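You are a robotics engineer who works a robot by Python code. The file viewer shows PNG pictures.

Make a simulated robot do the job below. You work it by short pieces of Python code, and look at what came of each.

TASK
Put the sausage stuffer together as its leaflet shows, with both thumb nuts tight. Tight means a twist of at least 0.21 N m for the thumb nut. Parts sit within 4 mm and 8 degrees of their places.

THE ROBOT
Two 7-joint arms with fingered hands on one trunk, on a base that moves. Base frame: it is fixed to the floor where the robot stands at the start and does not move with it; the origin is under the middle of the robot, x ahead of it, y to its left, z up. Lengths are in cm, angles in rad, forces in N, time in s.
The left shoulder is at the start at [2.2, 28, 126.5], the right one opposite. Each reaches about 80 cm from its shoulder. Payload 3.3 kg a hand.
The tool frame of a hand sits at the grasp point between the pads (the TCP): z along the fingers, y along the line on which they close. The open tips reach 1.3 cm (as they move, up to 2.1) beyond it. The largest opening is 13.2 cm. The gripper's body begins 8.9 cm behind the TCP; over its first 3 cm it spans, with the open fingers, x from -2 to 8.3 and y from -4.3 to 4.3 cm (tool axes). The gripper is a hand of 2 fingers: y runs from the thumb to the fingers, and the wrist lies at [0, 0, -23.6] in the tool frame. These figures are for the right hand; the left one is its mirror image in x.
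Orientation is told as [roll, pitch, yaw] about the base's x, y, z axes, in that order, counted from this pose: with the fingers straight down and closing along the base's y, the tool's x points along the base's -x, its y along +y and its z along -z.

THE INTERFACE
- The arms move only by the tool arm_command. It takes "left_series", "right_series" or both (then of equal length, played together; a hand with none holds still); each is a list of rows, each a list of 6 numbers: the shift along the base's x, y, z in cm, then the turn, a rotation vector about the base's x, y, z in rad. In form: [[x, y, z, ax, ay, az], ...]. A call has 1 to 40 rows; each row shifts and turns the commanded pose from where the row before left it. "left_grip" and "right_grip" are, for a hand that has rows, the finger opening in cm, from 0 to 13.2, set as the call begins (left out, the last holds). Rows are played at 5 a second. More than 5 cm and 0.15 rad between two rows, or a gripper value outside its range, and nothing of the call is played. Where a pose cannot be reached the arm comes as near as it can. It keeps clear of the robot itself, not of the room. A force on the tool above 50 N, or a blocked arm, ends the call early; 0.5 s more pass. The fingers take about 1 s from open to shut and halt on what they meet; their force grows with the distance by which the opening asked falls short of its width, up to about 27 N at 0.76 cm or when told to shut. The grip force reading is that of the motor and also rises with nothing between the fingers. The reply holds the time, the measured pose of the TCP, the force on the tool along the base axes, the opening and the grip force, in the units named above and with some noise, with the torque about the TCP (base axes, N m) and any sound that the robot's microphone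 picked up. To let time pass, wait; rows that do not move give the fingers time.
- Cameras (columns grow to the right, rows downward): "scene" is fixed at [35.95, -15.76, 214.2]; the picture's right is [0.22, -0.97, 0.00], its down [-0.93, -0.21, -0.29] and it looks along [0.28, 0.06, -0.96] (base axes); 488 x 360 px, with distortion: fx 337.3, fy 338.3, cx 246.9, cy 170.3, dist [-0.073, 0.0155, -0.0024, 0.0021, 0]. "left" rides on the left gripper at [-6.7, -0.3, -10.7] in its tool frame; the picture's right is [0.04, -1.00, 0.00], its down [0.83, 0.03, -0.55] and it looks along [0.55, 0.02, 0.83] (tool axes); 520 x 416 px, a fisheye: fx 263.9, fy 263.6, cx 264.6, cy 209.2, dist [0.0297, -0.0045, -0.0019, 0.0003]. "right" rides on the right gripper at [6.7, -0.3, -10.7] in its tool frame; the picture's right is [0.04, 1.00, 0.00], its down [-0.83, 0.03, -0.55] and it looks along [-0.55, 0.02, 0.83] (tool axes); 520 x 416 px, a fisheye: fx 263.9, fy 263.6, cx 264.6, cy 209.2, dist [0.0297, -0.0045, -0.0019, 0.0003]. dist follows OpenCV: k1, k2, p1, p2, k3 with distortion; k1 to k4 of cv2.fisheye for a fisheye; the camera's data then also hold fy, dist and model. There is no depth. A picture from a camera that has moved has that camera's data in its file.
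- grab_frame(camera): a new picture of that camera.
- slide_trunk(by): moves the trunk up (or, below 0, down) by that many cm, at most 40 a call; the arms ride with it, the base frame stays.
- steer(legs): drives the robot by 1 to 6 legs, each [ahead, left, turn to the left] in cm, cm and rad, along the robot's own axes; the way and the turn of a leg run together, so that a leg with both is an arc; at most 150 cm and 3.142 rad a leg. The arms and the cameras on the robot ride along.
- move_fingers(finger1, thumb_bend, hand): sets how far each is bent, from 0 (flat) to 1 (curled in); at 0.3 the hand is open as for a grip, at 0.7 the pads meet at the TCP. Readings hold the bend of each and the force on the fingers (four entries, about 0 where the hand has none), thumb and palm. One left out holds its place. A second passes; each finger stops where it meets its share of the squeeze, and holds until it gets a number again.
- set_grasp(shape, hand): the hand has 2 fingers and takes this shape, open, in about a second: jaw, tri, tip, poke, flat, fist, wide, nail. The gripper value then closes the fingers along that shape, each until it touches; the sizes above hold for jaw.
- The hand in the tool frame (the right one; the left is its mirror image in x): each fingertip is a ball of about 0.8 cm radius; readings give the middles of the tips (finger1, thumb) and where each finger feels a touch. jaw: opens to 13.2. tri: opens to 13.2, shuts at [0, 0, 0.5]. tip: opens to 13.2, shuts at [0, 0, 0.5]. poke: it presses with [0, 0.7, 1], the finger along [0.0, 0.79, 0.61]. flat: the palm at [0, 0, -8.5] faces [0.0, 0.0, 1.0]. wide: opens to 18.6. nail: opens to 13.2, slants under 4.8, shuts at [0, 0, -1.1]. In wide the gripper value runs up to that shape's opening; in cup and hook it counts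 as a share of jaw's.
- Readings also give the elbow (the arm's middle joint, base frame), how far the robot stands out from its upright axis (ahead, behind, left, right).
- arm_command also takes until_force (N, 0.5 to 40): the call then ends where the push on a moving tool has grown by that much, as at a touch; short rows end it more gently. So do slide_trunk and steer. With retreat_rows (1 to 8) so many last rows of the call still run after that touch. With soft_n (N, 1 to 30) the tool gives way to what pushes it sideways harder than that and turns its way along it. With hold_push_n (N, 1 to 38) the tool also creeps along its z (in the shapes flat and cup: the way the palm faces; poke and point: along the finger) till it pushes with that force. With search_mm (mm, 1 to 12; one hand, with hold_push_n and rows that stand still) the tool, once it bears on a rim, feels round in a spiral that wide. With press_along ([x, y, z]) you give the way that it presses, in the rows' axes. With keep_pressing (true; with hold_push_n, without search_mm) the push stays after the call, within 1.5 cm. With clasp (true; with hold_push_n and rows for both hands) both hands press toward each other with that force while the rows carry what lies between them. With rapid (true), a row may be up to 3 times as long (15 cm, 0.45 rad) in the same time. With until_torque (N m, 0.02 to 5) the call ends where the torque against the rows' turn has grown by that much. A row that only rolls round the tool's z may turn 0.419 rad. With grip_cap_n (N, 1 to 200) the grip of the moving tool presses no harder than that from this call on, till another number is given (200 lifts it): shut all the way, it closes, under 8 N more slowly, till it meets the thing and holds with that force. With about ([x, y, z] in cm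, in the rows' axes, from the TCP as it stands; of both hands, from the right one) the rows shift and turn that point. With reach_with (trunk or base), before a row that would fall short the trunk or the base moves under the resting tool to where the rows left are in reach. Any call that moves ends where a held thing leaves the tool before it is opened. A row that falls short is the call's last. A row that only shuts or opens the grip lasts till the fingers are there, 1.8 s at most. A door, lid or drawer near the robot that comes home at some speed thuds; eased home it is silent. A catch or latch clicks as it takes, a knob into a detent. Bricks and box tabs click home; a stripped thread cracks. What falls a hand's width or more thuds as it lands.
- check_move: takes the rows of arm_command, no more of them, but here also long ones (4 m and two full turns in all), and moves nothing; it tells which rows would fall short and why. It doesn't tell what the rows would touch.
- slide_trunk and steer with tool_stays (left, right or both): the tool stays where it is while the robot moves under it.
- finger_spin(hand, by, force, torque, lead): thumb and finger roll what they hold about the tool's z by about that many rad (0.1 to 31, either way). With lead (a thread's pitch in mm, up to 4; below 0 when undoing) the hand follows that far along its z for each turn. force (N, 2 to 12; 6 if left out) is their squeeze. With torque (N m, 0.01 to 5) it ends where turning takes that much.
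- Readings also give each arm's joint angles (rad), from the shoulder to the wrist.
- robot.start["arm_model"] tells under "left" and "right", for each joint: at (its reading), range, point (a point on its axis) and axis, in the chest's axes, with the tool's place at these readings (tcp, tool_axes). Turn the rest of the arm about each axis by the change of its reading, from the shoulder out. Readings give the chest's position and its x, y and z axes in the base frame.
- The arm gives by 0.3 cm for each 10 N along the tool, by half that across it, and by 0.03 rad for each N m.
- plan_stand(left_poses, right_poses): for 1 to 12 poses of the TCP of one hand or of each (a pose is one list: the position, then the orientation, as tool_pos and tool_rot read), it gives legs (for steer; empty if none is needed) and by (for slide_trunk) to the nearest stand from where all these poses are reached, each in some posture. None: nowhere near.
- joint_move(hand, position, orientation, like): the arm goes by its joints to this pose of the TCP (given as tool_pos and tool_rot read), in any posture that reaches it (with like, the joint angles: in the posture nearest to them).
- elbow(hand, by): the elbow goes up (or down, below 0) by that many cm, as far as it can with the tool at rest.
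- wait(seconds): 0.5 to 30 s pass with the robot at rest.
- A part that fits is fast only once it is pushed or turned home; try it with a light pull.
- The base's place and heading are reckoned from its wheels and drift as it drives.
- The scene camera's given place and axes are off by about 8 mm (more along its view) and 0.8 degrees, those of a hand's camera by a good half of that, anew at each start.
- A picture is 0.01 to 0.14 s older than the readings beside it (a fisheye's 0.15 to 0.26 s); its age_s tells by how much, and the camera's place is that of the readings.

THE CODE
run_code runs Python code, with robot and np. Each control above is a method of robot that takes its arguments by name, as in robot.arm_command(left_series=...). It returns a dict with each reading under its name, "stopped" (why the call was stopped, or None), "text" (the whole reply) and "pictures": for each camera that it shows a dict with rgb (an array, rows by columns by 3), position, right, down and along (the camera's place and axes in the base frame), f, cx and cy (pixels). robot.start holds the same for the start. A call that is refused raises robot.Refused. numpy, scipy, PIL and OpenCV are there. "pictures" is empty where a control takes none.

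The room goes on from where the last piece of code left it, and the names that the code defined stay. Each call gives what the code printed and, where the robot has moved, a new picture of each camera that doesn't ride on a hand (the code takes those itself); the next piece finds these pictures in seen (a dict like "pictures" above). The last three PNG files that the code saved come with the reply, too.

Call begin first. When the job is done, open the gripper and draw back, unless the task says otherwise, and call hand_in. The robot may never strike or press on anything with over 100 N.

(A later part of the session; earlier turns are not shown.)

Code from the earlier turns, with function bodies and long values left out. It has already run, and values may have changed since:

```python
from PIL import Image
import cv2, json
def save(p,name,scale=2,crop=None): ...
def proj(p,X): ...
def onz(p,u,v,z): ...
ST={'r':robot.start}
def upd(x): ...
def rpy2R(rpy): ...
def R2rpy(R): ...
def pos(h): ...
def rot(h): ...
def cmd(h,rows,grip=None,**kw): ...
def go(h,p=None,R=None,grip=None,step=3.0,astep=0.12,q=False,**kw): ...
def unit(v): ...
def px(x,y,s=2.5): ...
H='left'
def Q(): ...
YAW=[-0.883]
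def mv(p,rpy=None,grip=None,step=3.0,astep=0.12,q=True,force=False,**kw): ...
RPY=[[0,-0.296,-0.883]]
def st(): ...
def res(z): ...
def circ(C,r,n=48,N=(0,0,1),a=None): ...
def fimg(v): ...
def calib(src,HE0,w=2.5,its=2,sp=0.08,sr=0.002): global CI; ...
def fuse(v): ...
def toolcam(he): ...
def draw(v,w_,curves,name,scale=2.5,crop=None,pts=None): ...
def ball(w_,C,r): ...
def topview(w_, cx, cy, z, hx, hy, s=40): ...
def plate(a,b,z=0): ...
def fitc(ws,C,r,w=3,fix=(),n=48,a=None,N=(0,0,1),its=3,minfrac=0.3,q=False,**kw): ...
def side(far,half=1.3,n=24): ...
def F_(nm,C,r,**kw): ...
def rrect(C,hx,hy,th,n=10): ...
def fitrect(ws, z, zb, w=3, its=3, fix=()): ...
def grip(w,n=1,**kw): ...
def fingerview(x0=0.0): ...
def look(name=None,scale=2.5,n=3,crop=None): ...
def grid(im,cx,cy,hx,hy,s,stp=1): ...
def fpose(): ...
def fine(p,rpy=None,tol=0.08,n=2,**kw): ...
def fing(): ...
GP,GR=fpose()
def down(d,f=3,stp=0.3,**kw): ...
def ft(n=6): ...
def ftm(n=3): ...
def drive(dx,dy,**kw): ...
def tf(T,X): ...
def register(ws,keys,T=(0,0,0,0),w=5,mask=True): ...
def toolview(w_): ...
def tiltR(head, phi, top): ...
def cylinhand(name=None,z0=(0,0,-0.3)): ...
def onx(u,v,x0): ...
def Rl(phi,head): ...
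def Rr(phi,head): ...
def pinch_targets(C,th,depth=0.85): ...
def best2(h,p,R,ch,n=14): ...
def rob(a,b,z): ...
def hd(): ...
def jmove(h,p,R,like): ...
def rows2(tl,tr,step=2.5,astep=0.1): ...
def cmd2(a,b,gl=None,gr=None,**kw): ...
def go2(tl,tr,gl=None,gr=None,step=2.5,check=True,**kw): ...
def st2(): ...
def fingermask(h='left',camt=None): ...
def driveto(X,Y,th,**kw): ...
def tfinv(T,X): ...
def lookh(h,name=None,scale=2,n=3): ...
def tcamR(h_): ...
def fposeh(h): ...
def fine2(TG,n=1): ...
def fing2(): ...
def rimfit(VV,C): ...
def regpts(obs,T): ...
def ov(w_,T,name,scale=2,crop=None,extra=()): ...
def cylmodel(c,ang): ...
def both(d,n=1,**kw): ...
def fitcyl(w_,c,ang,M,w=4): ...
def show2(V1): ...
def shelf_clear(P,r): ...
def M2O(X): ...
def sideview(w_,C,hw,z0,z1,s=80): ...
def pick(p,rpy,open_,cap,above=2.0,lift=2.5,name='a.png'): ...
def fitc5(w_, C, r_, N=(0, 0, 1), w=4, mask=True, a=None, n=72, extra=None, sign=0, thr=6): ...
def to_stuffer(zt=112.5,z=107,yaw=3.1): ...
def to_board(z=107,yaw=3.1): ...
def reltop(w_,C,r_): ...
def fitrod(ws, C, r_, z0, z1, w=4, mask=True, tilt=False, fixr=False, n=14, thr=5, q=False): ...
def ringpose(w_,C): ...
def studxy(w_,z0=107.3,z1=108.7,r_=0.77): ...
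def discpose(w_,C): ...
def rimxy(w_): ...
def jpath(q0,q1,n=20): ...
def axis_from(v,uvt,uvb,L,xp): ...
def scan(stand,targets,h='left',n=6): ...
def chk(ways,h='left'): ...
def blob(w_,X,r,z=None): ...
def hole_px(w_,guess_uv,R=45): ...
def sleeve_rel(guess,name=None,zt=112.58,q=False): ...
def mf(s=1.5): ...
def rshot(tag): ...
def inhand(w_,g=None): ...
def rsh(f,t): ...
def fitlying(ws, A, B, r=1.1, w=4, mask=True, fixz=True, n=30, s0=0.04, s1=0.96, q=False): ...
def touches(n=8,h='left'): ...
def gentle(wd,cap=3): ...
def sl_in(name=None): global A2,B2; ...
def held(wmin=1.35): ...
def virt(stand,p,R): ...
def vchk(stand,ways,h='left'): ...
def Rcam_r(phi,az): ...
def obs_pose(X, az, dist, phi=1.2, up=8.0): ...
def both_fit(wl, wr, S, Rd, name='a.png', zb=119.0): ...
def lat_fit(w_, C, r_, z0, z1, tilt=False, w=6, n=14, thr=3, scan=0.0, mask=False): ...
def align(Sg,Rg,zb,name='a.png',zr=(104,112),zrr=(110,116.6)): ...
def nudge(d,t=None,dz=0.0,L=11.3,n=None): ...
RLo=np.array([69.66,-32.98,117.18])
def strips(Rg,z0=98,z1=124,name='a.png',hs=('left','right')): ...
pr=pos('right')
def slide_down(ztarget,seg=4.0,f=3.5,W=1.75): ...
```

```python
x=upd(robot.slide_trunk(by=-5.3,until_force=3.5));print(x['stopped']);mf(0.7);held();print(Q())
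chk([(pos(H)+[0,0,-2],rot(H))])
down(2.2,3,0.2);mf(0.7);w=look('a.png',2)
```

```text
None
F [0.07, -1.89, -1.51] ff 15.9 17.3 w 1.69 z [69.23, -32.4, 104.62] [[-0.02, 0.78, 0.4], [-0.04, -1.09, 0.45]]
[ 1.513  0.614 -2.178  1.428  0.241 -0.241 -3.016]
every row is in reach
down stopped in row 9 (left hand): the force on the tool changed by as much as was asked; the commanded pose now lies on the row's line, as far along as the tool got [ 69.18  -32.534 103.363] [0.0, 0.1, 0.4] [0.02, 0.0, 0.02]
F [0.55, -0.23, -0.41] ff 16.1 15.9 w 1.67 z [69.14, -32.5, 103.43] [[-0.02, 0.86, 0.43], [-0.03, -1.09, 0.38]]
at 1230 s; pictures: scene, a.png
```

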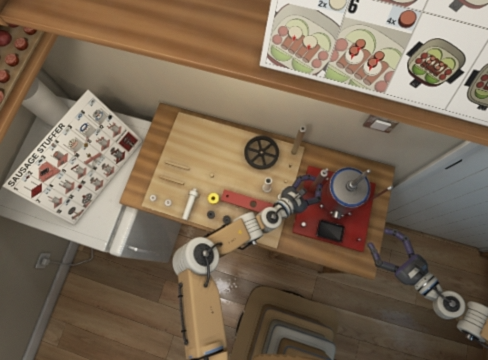

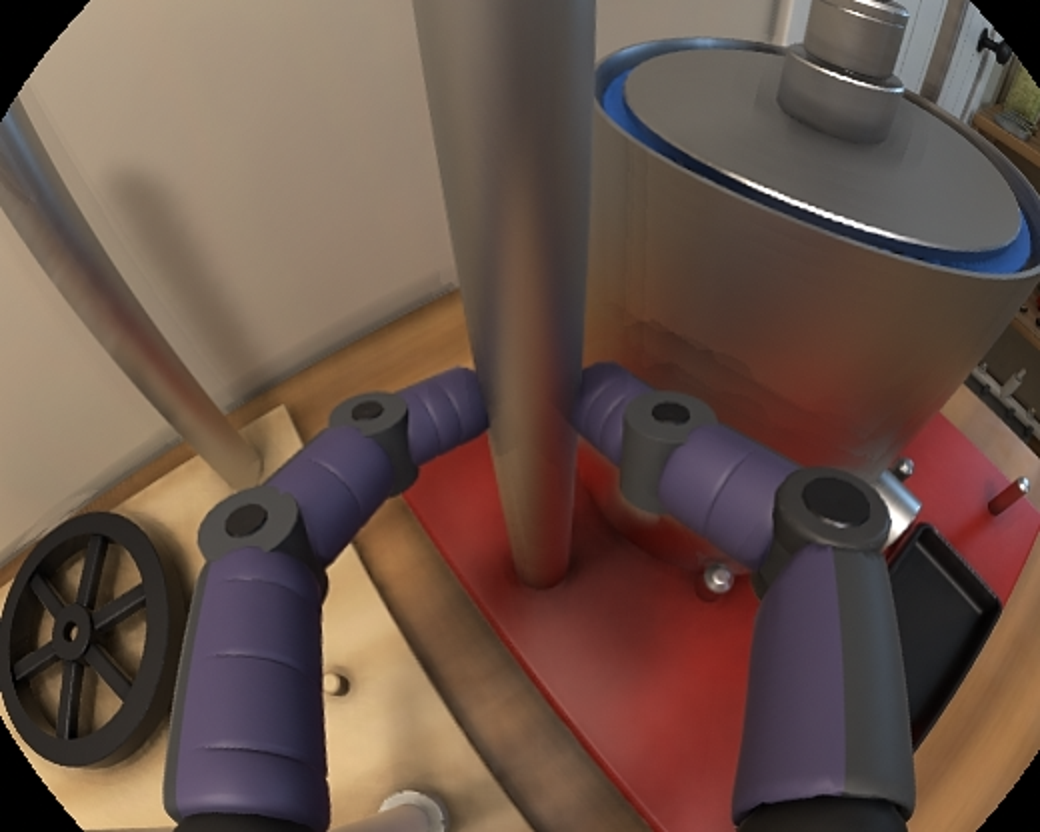

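```python
grip(2.4,2);grip(3.1,2);fing()
R_=rot(H);dv=-4*R_[:,2]+[0,0,2]
x=cmd(H,[list(dv/5)+[0,0,0]]*5,until_force=3);print(x['stopped'])
e=R2rpy(rot(H));YAW[0]=e[2];RPY[0]=list(e)
mv([64,-27,116],[0,-1.1,-0.55],until_force=4,step=2);st()
upd(robot.wait(seconds=0.5));w=look('a.png',2)
```

```text
w 3.1 gf 0.1 tips [[-0.06, 2.33, 0.53], [-0.04, -2.43, 0.5]] ff [0.0, 0.0, 0.1, 0.0, 0.0, 0.0] F [-0.1, -0.7, 0.7] M [0.05, -0.01, -0.04] []
None
left t 1239.0 pos [63.87, -27.07, 116.05] rot [0.005, -1.098, -0.557] F [0.5, -0.1, -1.0] M [0.03, -0.02, 0.0] w 3.1 gf 0.1 stop: None
left q [1.991, 0.857, -2.241, 1.937, -0.182, -0.436, -2.738] elbow [31.44, 4.07, 138.65] chest [5.0, -42.28, 131.78]
shelf 27.7
at 1240 s; pictures: scene, a.png
```

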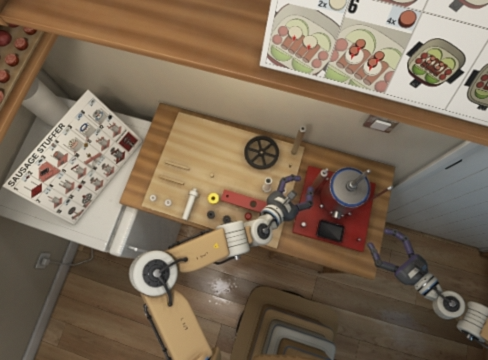

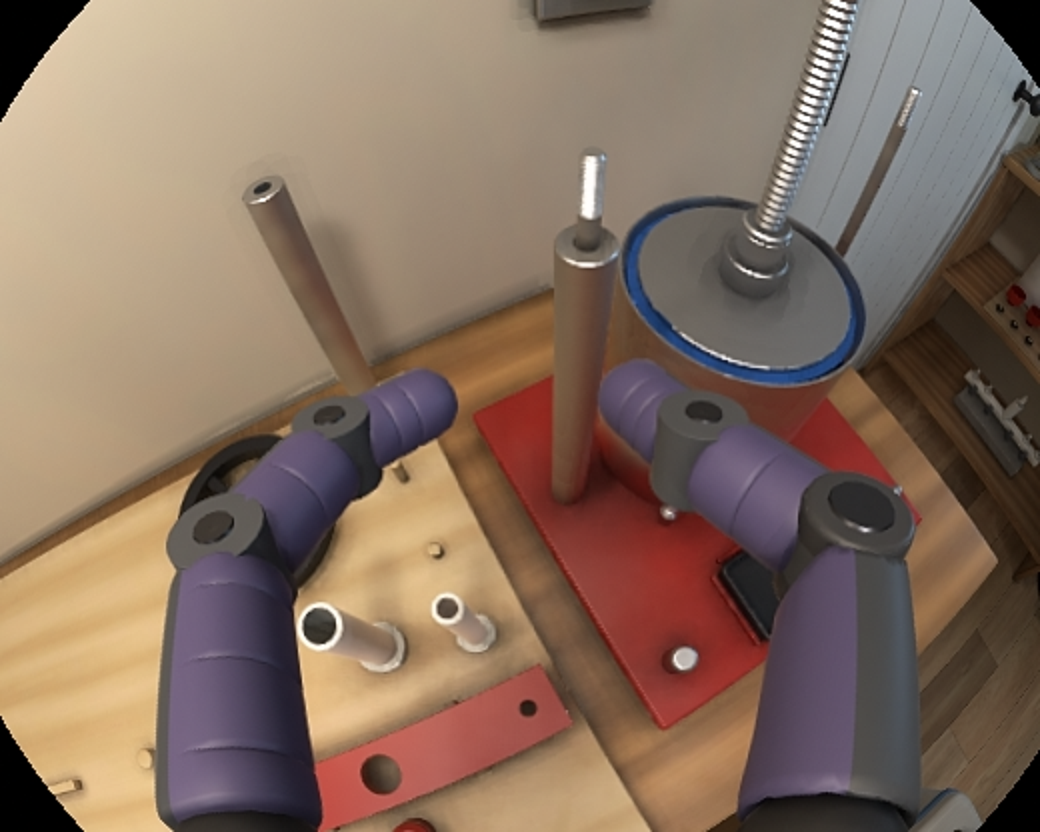

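```python
PH=1.2;AZ=-0.47;RS=[0,-PH,AZ]
mv([66,-17,114],[0,-1.15,AZ],grip=5,until_force=4,step=2)
drive(6,0);e=R2rpy(rot(H));YAW[0]=e[2];RPY[0]=list(e)
upd(robot.wait(seconds=0.5));WB=[look()]
mv([77.5,-21,110],RS,until_force=4,step=2);upd(robot.wait(seconds=0.5));WB.append(look('a.png',2));st()
for w_ in WB:
    uv=hole_px(w_,proj(w_,np.array([[83.9,-24,112.6]]))[0],15);print(uv,onz(w_,*uv,112.6))
chk([([83.4,-23.8,108.2],rpy2R(RS))])
```

```text
drive None [10.74, -42.57, -0.109]
left t 1252.8 pos [77.3, -20.97, 110.03] rot [0.003, -1.199, -0.476] F [0.2, -0.1, -0.7] M [-0.02, -0.01, 0.03] w 4.9 gf 0.0 stop: None
left q [1.681, 0.855, -2.203, 1.569, 0.141, -0.3, -2.948] elbow [38.73, 3.55, 131.81] chest [11.04, -42.17, 131.4]
shelf 29.5
(np.int64(288), np.int64(89)) [ 81.491 -23.845 112.6  ]
(np.int64(265), np.int64(73)) [ 83.471 -24.45  112.6  ]
every row is in reach
at 1253 s; pictures: scene, a.png
```

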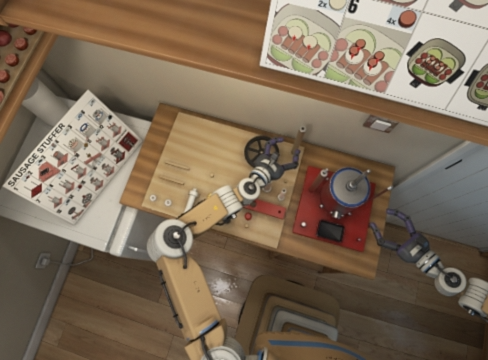

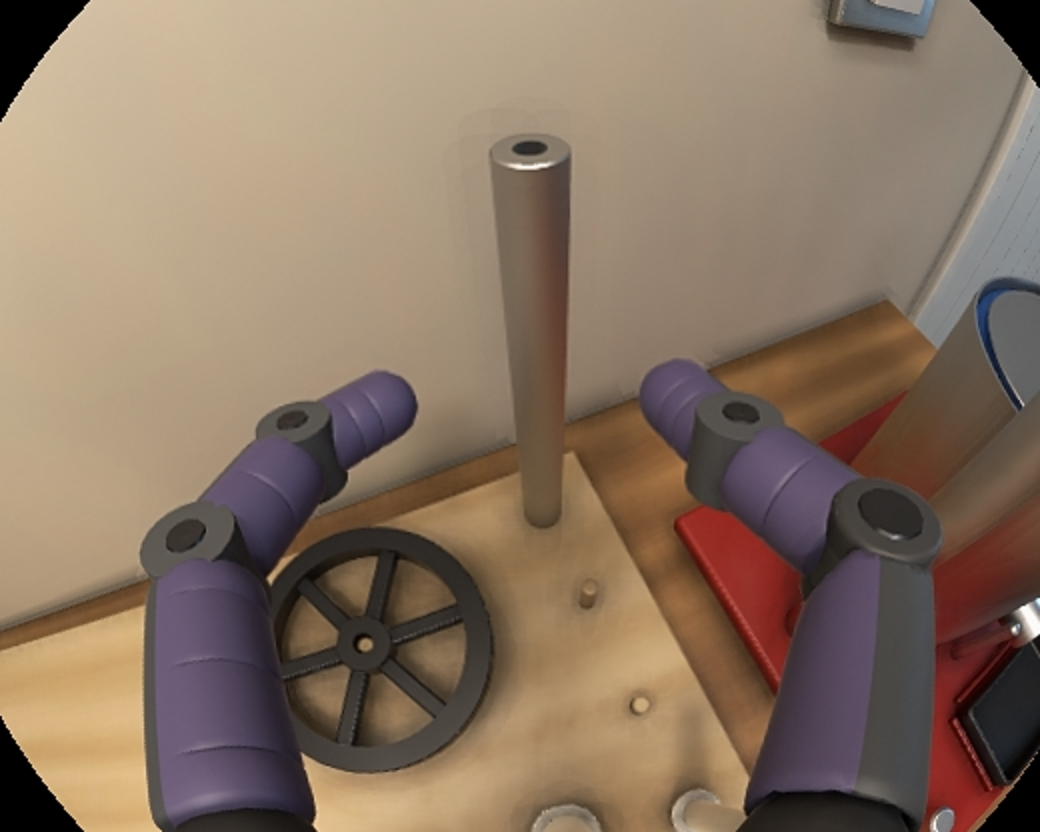

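```python
def sleeve_rel2(guess,name='a.png',zt=112.6):
    w_=look();uv=hole_px(w_,proj(w_,np.array([[guess[0],guess[1],zt]]))[0],22);t_=onz(w_,uv[0],uv[1],zt)
    z=fitc([w_],t_,0.48,w=5,n=24,fix=(2,3),mask=False,q=True,thr=15);z=fitc([w_],z[:3],0.48,w=2,n=24,fix=(2,),mask=False,q=True)
    d=z[:2]-w_['position'][:2];a0=np.arctan2(-d[1],-d[0])
    aa=np.linspace(0,2*np.pi,60,endpoint=False);pts=circ([0,0,0],1,a=aa);aa=aa[(pts[:,:2]@unit(np.r_[-d,0])[:2])>0.2]
    f=fitc([w_],[z[0],z[1],zt-21.95],1.08,w=3,fix=(2,3),a=aa,mask=False,q=True,thr=3)
    c=w_['position'];st_=(z[:2]-c[:2])/(c[2]-zt);sf=(f[:2]-c[:2])/(c[2]-zt+21.95);u=unit(np.r_[d,0])[:2]
    dz=((z[:2]-f[:2])@u)/((st_-sf)@u);P=z[:2]-dz*st_
    a,R=fpose();b=a+R@[0,-0.05,0.46];u=unit(np.r_[R[:2,2],0])[:2];v=np.array([-u[1],u[0]])
    print('top',z.round(2),'foot',f[:2].round(2),'dz',round(dz,2),'P',P.round(2),'balls',b.round(2),'fwd,left',round((P-b[:2])@u,2),round((P-b[:2])@v,2))
    draw(w_,w_,[circ(z[:3],z[3]),circ(z[:3],1.1),circ(f[:3],1.08)],name,4,crop=(170,70,370,340))
    return P,b
mv([82.2,-23.8,108.2],RS,until_force=3,step=1)
P,b=sleeve_rel2([83.5,-24.4])
```

```text
top [ 83.43 -24.56 112.6    0.49] foot [ 83.24 -24.43] dz 0.16 P [ 83.18 -24.45] balls [ 82.6  -24.25 108.04] fwd,left 0.61 0.09
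at 1256 s; pictures: scene, a.png
```

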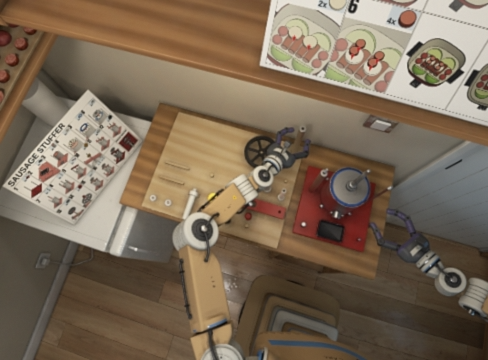

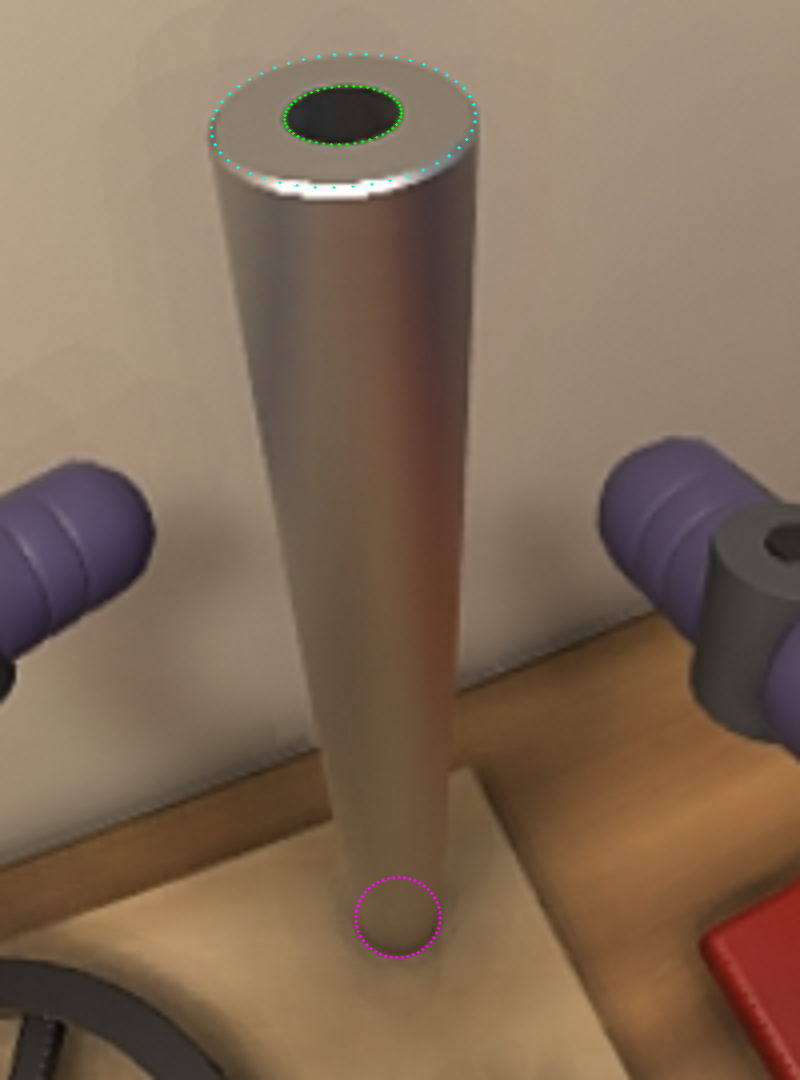

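```python
u=np.array([np.cos(AZ),np.sin(AZ)]);v=np.array([-u[1],u[0]])
for k in range(4):
    d=P-b[:2]-0.17*u
    if np.linalg.norm(d)<0.11: break
    cmd(H,[[0.75*d[0],0.75*d[1],0,0,0,0]]);P,b=sleeve_rel2(P,zt=112.7)
gentle(2.2);T_=touches(6);P,b=sleeve_rel2(P,zt=112.7)
```

```text
top [ 83.4  -24.32 112.7    0.48] foot [ 83.35 -24.26] dz 0.05 P [ 83.33 -24.28] balls [ 83.06 -24.11 108.05] fwd,left 0.31 -0.03
top [ 83.31 -24.39 112.7    0.48] foot [ 83.26 -24.32] dz 0.06 P [ 83.23 -24.36] balls [ 83.08 -24.3  108.05] fwd,left 0.15 0.01
touch [[0.03, 1.01, 0.5], [-0.04, -0.99, 0.49]] tips [[0.0, 1.64, 0.46], [-0.01, -1.71, 0.5]] w 1.67 ff 3.0 2.9 F [-0.04, -0.04, 0.11]
top [ 83.31 -24.4  112.7    0.48] foot [ 83.28 -24.33] dz 0.04 P [ 83.25 -24.37] balls [ 83.09 -24.3  108.06] fwd,left 0.18 0.01
at 1268 s; pictures: scene, a.png
```

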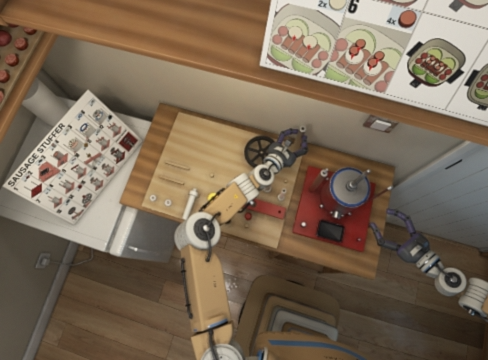

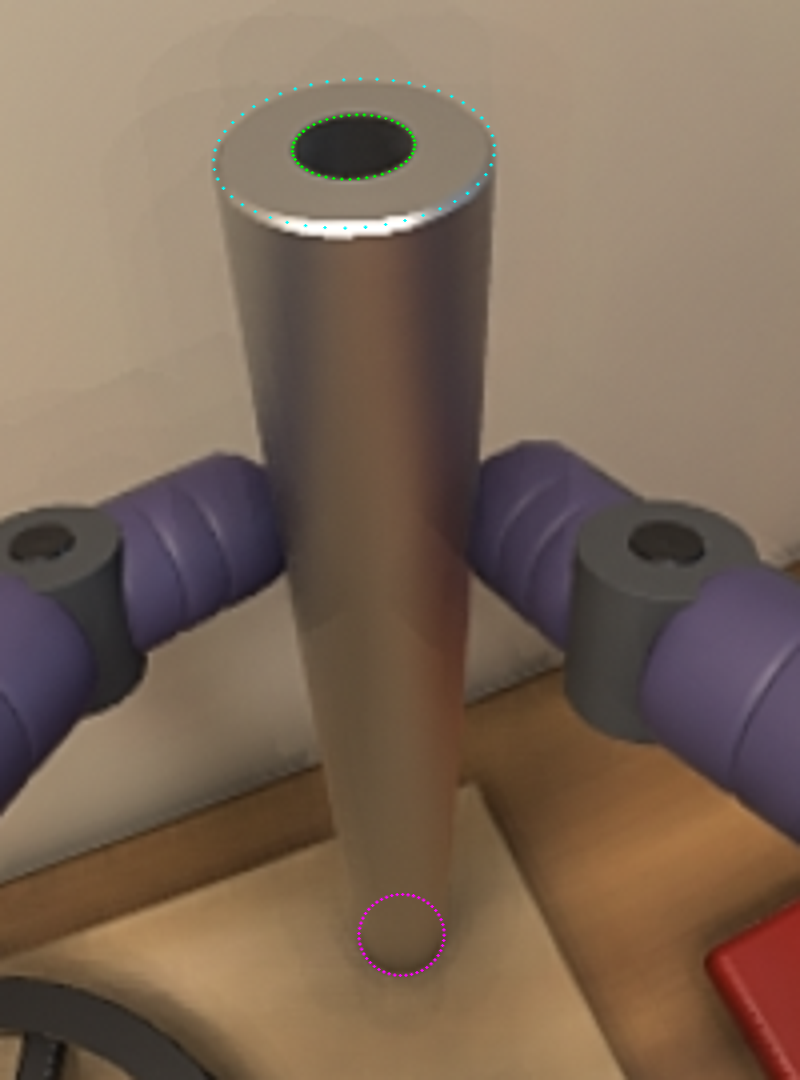

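```python
for c in (6,10,14,18): grip(0,3,grip_cap_n=c)
grip(0,6,grip_cap_n=18)
touches(3);GP[:]=fpose()[0]
def top_px():
    w_=look();a,R=fpose();X=a+R@TOPT;uv=hole_px(w_,proj(w_,X[None])[0],15);t_=onz(w_,uv[0],uv[1],X[2])
    z=fitc([w_],t_,0.48,w=4,n=24,fix=(2,),mask=False,q=True,thr=15);print('top px',proj(w_,z[None,:3])[0].round(2),'r',z[3].round(3),'w',ST['r']['left_width']);return w_
a,R=fpose();TOPT=R.T@(np.array([P[0],P[1],112.74])-a);top_px()
x=cmd(H,[[0,0,0.25,0,0,0]]*4);x=cmd(H,[[0,0,0.5,0,0,0]]*12,until_force=3.5);print(x['stopped']);touches(3);held();top_px()
```

```text
touch [[0.01, 0.98, 0.49], [0.0, -1.0, 0.39]] tips [[0.06, 1.46, 0.56], [-0.01, -1.6, 0.42]] w 1.54 ff 16.7 16.5 F [0.37, 0.02, -0.15]
top px [256.87 106.42] r 0.474 w 1.54
None
touch [[0.04, 1.0, 0.49], [-0.0, -1.03, 0.42]] tips [[0.06, 1.46, 0.56], [-0.01, -1.6, 0.42]] w 1.53 ff 16.5 16.5 F [-0.13, -0.37, -1.64]
top px [256.66 106.36] r 0.471 w 1.53
at 1280 s; pictures: scene
```

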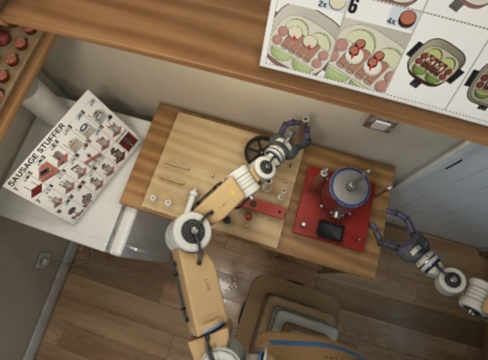

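```python
RPY[0]=RS;YAW[0]=AZ
mv([81,-24,129],RS,step=0.6);held();top_px()
x=upd(robot.slide_trunk(by=7.5,until_force=8));print(x['stopped']);held();top_px();st()
R_=Rl(1.2,-0.17)
chk([([78,-25,137],R_)])
for stand in [(6.7,-53,-0.109),(8,-55,-0.109)]:
    vchk(stand,[([74,-35.5,137],R_),([74,-52.5,137],R_),([68.2,-52.6,136],R_),([68.2,-52.6,125],R_),([68.2,-52.6,117],R_),([68.2,-52.6,109.2],R_),([62,-52,114],R_)])
```

```text
top px [256.72 106.53] r 0.469 w 1.53
None
top px [256.62 106.47] r 0.47 w 1.53
left t 1291.3 pos [80.94, -24.09, 136.41] rot [0.006, -1.199, -0.477] F [-0.3, 0.0, -1.9] M [-0.02, 0.02, 0.03] w 1.53 gf 17.4 stop: None
left q [1.906, 0.766, -1.754, 1.422, -0.511, -0.157, -2.834] elbow [39.39, 1.03, 145.65] chest [11.14, -42.24, 138.74]
shelf 6.2
every row is in reach
(6.7, -53, -0.109) every row is in reach
(8, -55, -0.109) every row is in reach
at 1291 s; pictures: scene
```

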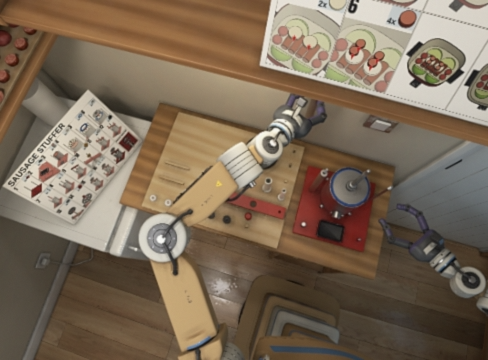

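```python
AZ=-0.17;RS=[0,-1.2,AZ]
mv([78,-25,137],RS,step=0.5,astep=0.03);held();top_px()
drive(-3,-12,until_force=12);held();e=R2rpy(rot(H));YAW[0]=e[2];RPY[0]=list(e);w=top_px();save(w,'a.png',2);st2()
```

```text
top px [256.61 106.57] r 0.47 w 1.53
drive None [7.59, -54.06, -0.11]
top px [256.72 106.67] r 0.469 w 1.53
left t 1298.0 pos [74.94, -37.06, 136.91] rot [-0.012, -1.203, -0.155] F [0.4, 0.4, -1.3] M [0.03, 0.04, -0.01] w 1.53 gf 18.1 stop: None
left q [1.969, 0.66, -1.714, 1.641, -0.845, -0.613, -2.395] elbow [37.05, -13.78, 148.16] chest [8.02, -54.22, 138.72]
right t 1298.0 pos [55.92, -63.93, 121.09] rot [-0.019, 1.249, -2.31] F [-0.2, -0.7, -0.4] M [-0.03, 0.01, 0.01] w 4.93 gf 0.0 stop: None
right q [1.915, 0.546, -2.501, 1.962, 0.452, -0.3, -3.018] elbow [29.74, -98.6, 145.39] chest [8.02, -54.22, 138.72]
at 1298 s; pictures: scene, a.png
```

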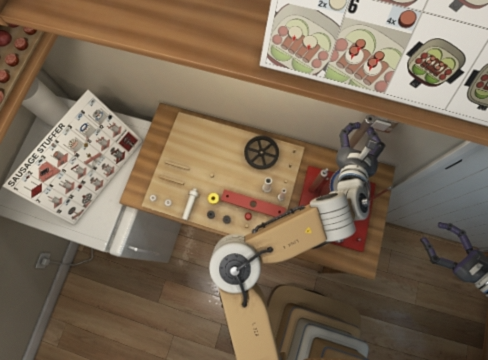

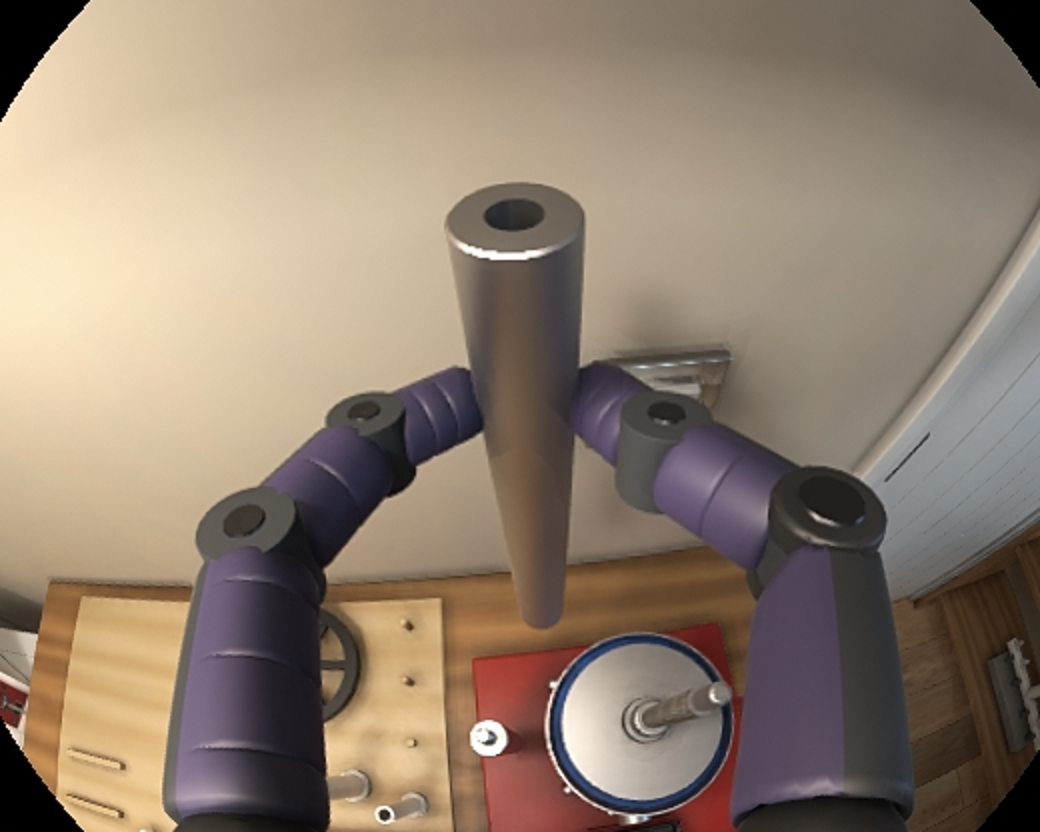

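```python
print(onz(w,*px(487,738,2),117.2),onz(w,*px(717,693,2),125.15))
mv([74.5,-52.5,136.5],RS,step=0.5);held();w=top_px();save(w,'a.png',2)
RRo=np.array([68.2,-52.8,117.15])
p_,R_=obs_pose(RRo,1.1,20,1.2,11.5);print(p_);chk([(p_,R_)],'right')
```

```text
[ 69.519 -33.276 117.2  ] [ 68.886 -42.931 125.15 ]
top px [256.55 106.46] r 0.464 w 1.53
[ 62.818 -64.036 118.528]
every row is in reach
at 1306 s; pictures: scene, a.png
```

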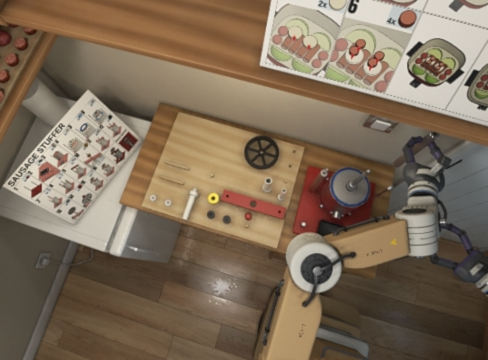

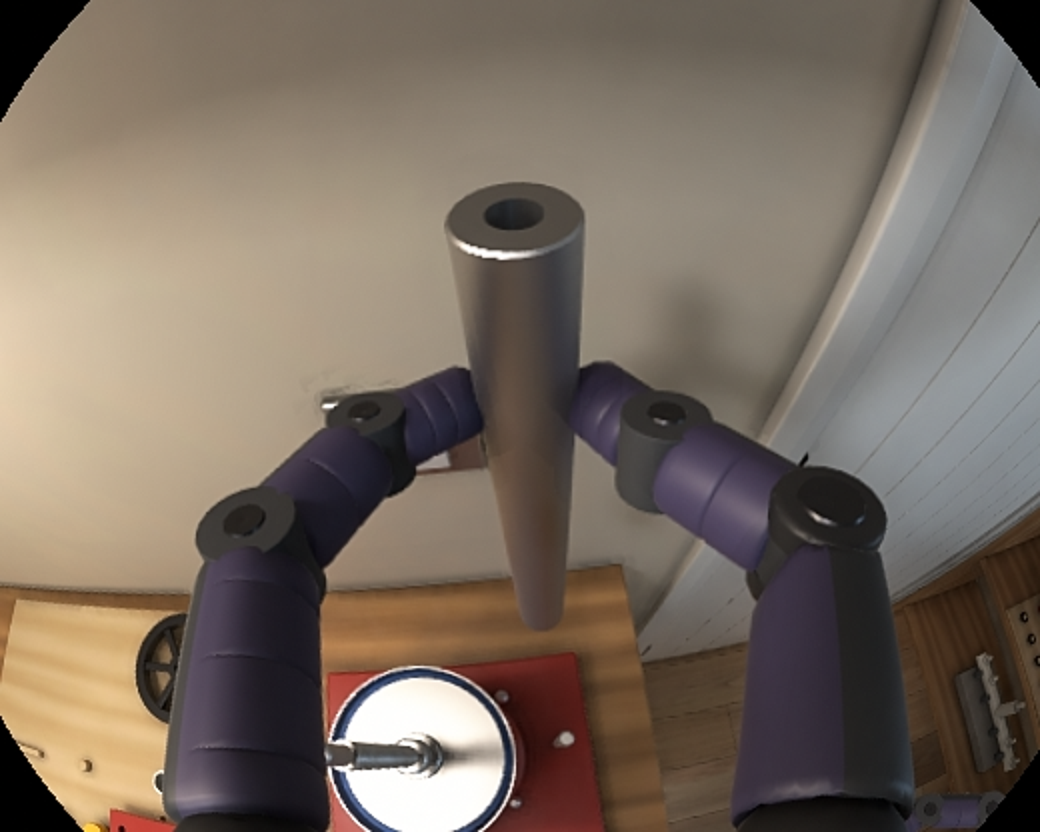

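```python
RRo=onz(w,*px(567,738,2),117.15);print(RRo)
go('right',p_,R_,until_force=4,step=1.5)
a,R=fpose();tgt=a+[RRo[0]-(a+R@TOPT)[0],RRo[1]-(a+R@TOPT)[1],-0.5]
mv(tgt,RS,step=0.5);held();top_px()
d,t=align(RRo,RRo,118.3,name='b.png');strips(RRo,104,128)
```

```text
[ 68.237 -52.754 117.15 ]
right t 1310.0 pos [62.66, -63.65, 118.32] rot [-0.005, 1.195, -2.049] F [0.0, 1.0, 0.3] M [0.01, 0.02, 0.0] w 4.93 gf 0.1 stop: None
top px [256.39 106.72] r 0.466 w 1.53
  off -0.051 lean -0.000 dr 0.01 0.05 n 28 28 mad 0.11 0.13 [ 68.257 -52.619] [ 68.264 -52.568]
  off 0.042 lean -0.005 dr -0.04 -0.01 n 28 20 mad 0.09 0.08 [ 68.348 -52.811] [ 68.383 -52.829]
sleeve - rod [-0.07  -0.043] lean [ 0.006 -0.001]
at 1316 s; pictures: scene, b.png, a.png
```

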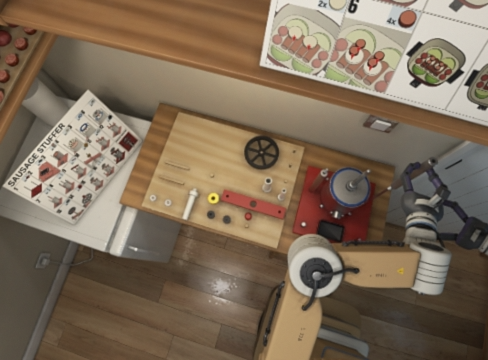

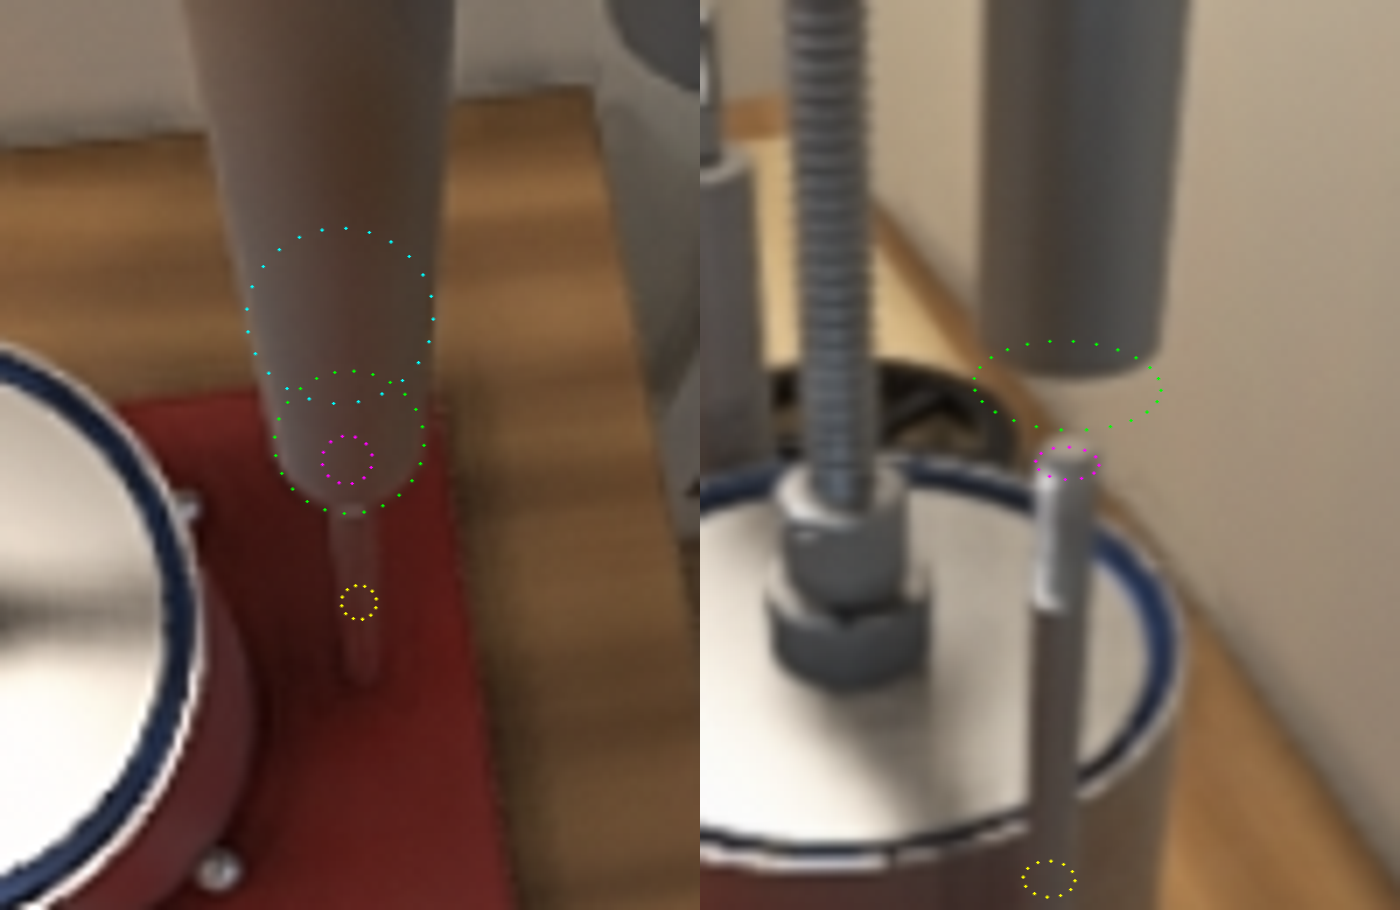

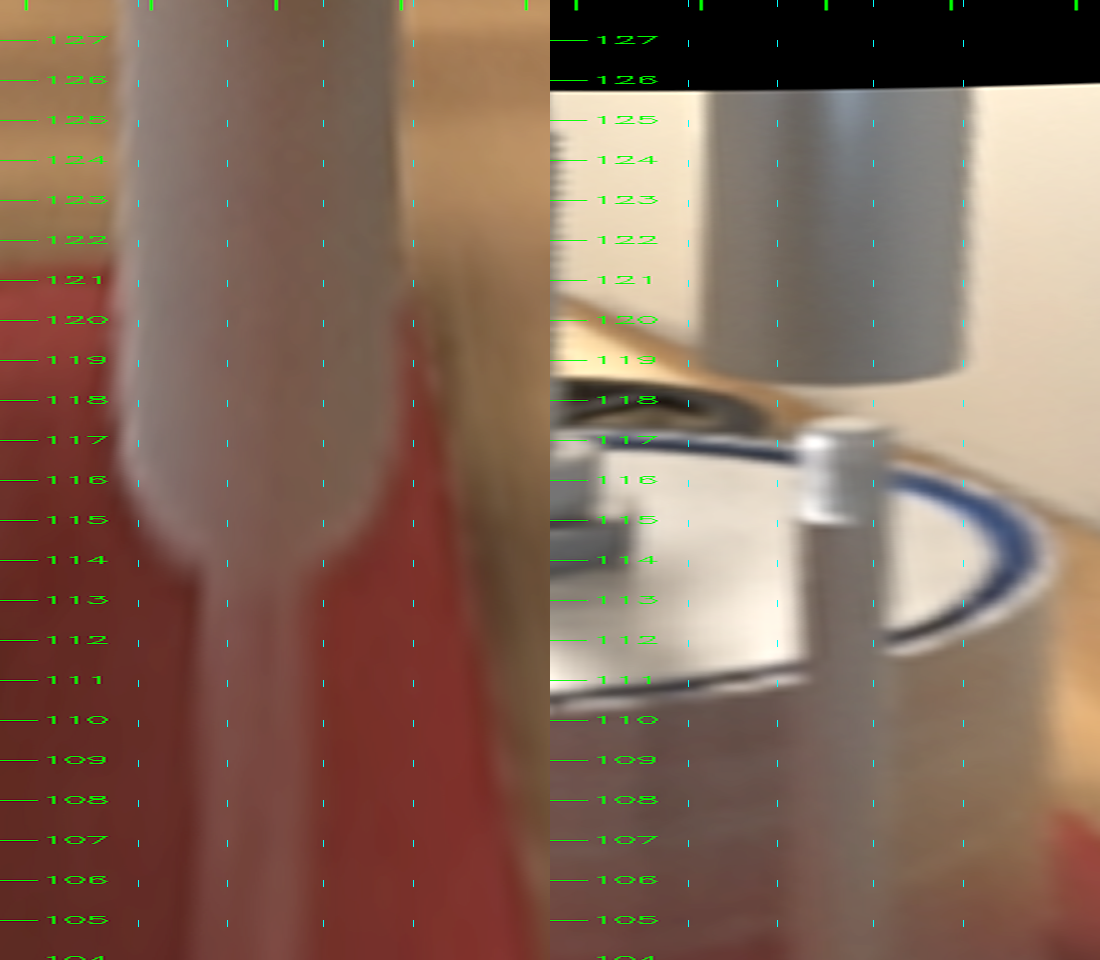

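```python
nudge([-0.08,-0.02],None,-1.2,n=4)
d,t=align(RRo,RRo,117.7,name='b.png');strips(RRo,104,128);print(fpose()[0])
```

```text
off -0.005 lean 0.004 dr 0.01 0.01 n 28 28 mad 0.12 0.07 [ 68.264 -52.575] [ 68.265 -52.571]
  off 0.028 lean -0.012 dr -0.04 -0.01 n 28 20 mad 0.05 0.07 [ 68.361 -52.818] [ 68.381 -52.828]
sleeve - rod [-0.032 -0.001] lean [0.015 0.002]
[ 67.899 -52.515 135.133]
at 1319 s; pictures: scene, b.png, a.png
```

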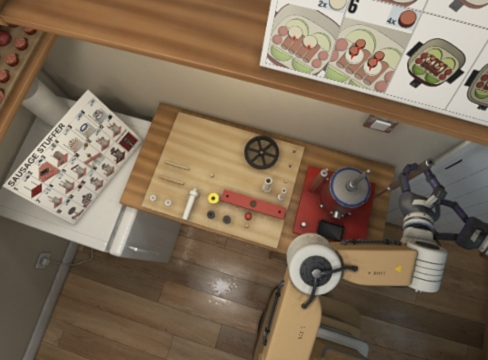

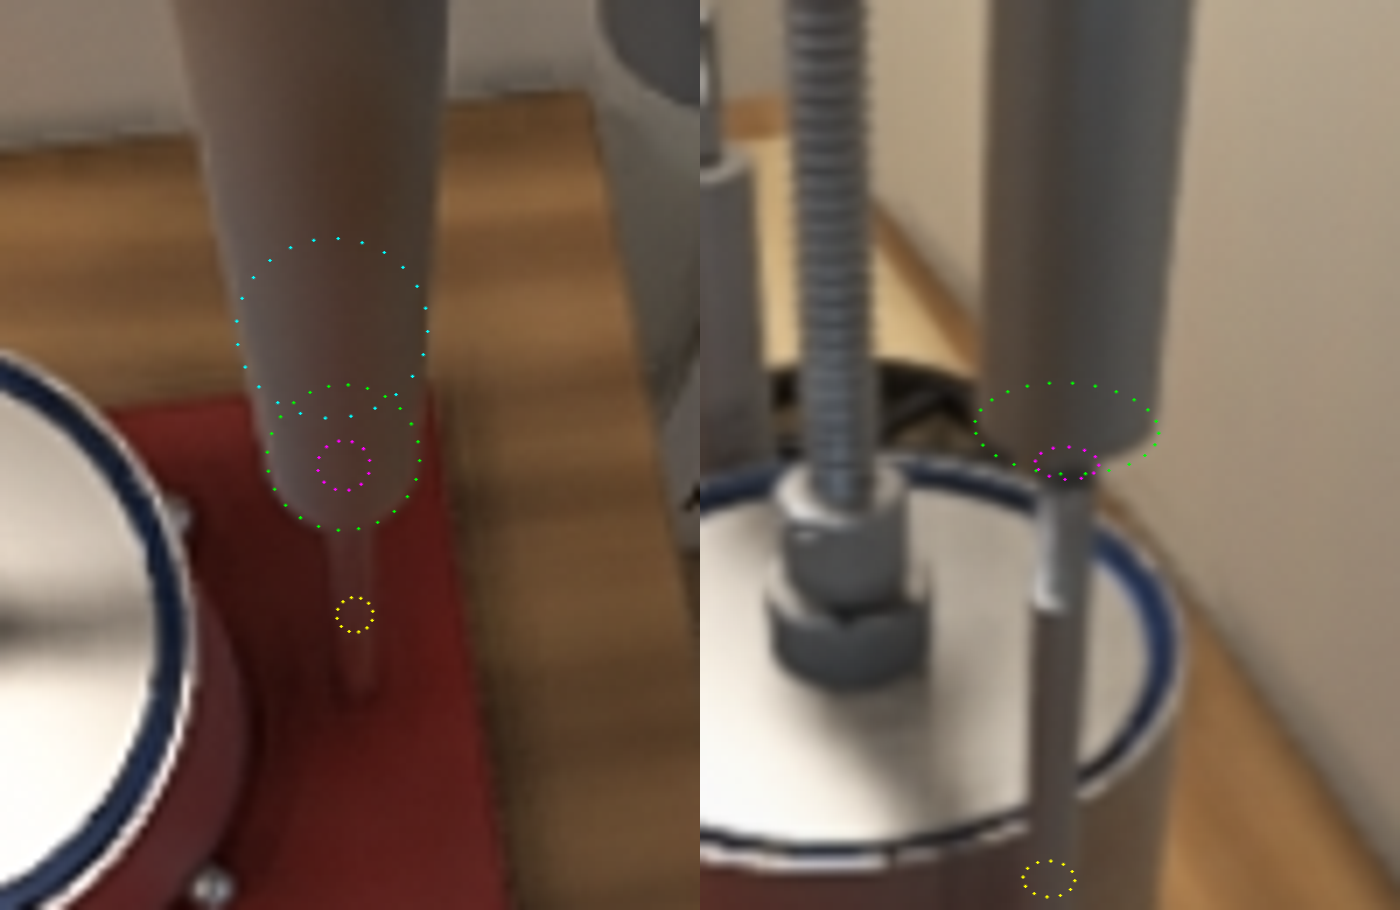

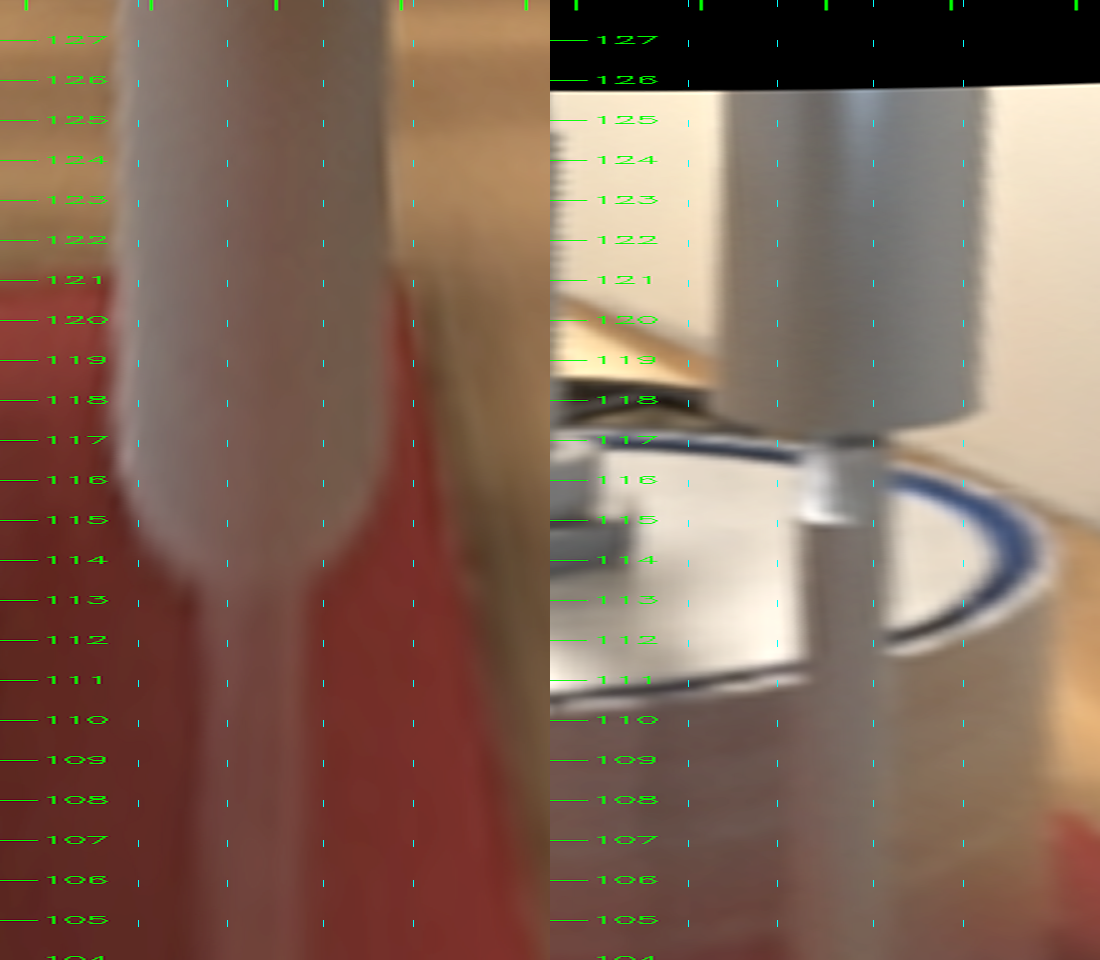

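```python
x=down(2.4,2.5,0.15);mf(0.7);strips(RRo,104,128)
if not x['stopped']:
    pr=pos('right');go('right',pr+[-5,-11,0],None,until_force=4,q=True)
    cmd(H,[[-0.05,0,-0.5,0,0,0]]*4,until_force=3);mf(0.7)
    s_=slide_down(113)
    w=look('b.png',2)
```

```text
down None [ 67.871 -52.452 132.624] [-0.1, -0.6, -1.5] [-0.01, 0.03, 0.01]
F [-0.06, -0.45, -1.55] ff 16.4 16.5 w 1.53 z [67.92, -52.38, 132.7] [[0.08, 1.02, 0.52], [-0.06, -0.94, 0.45]]
F [-0.05, -0.09, -1.9] ff 16.5 16.5 w 1.53 z [67.64, -52.63, 130.67] [[0.0, 0.99, 0.53], [0.0, -0.95, 0.41]]
F [-0.13, 0.27, -1.7] ff 16.5 16.6 w 1.53 z [67.67, -52.48, 126.59] [[0.05, 1.03, 0.53], [0.03, -1.01, 0.48]]
   q [ 1.8   0.18 -1.76  1.67 -1.17 -0.98 -1.82] None
F [0.45, 0.16, -1.65] ff 16.6 16.4 w 1.53 z [67.62, -52.46, 122.7] [[-0.07, 1.0, 0.49], [0.02, -1.02, 0.39]]
   q [ 1.74  0.17 -1.83  1.66 -1.06 -1.04 -1.86] None
F [1.37, -0.4, -1.84] ff 16.2 16.4 w 1.53 z [67.66, -52.35, 118.72] [[-0.03, 0.97, 0.51], [0.03, -1.02, 0.44]]
   q [ 1.68  0.15 -1.94  1.64 -0.9  -1.09 -1.91] None
F [2.37, -0.21, -1.15] ff 16.2 16.5 w 1.53 z [67.74, -52.44, 114.5] [[0.0, 0.98, 0.49], [0.02, -1.02, 0.43]]
   q [ 1.64  0.11 -2.08  1.58 -0.72 -1.11 -1.95] None
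F [2.0, -0.73, -1.24] ff 16.2 16.4 w 1.53 z [67.77, -52.52, 113.22] [[-0.06, 1.0, 0.51], [0.1, -1.02, 0.38]]
   q [ 1.63  0.1  -2.13  1.56 -0.67 -1.11 -1.96] None
F [0.11, 0.07, -1.58] ff 16.5 16.4 w 1.53 z [67.79, -52.53, 112.97] [[0.08, 0.99, 0.52], [0.06, -1.02, 0.35]]
   q [ 1.63  0.09 -2.13  1.55 -0.66 -1.11 -1.96] None
at 1346 s; pictures: scene, a.png, b.png
```

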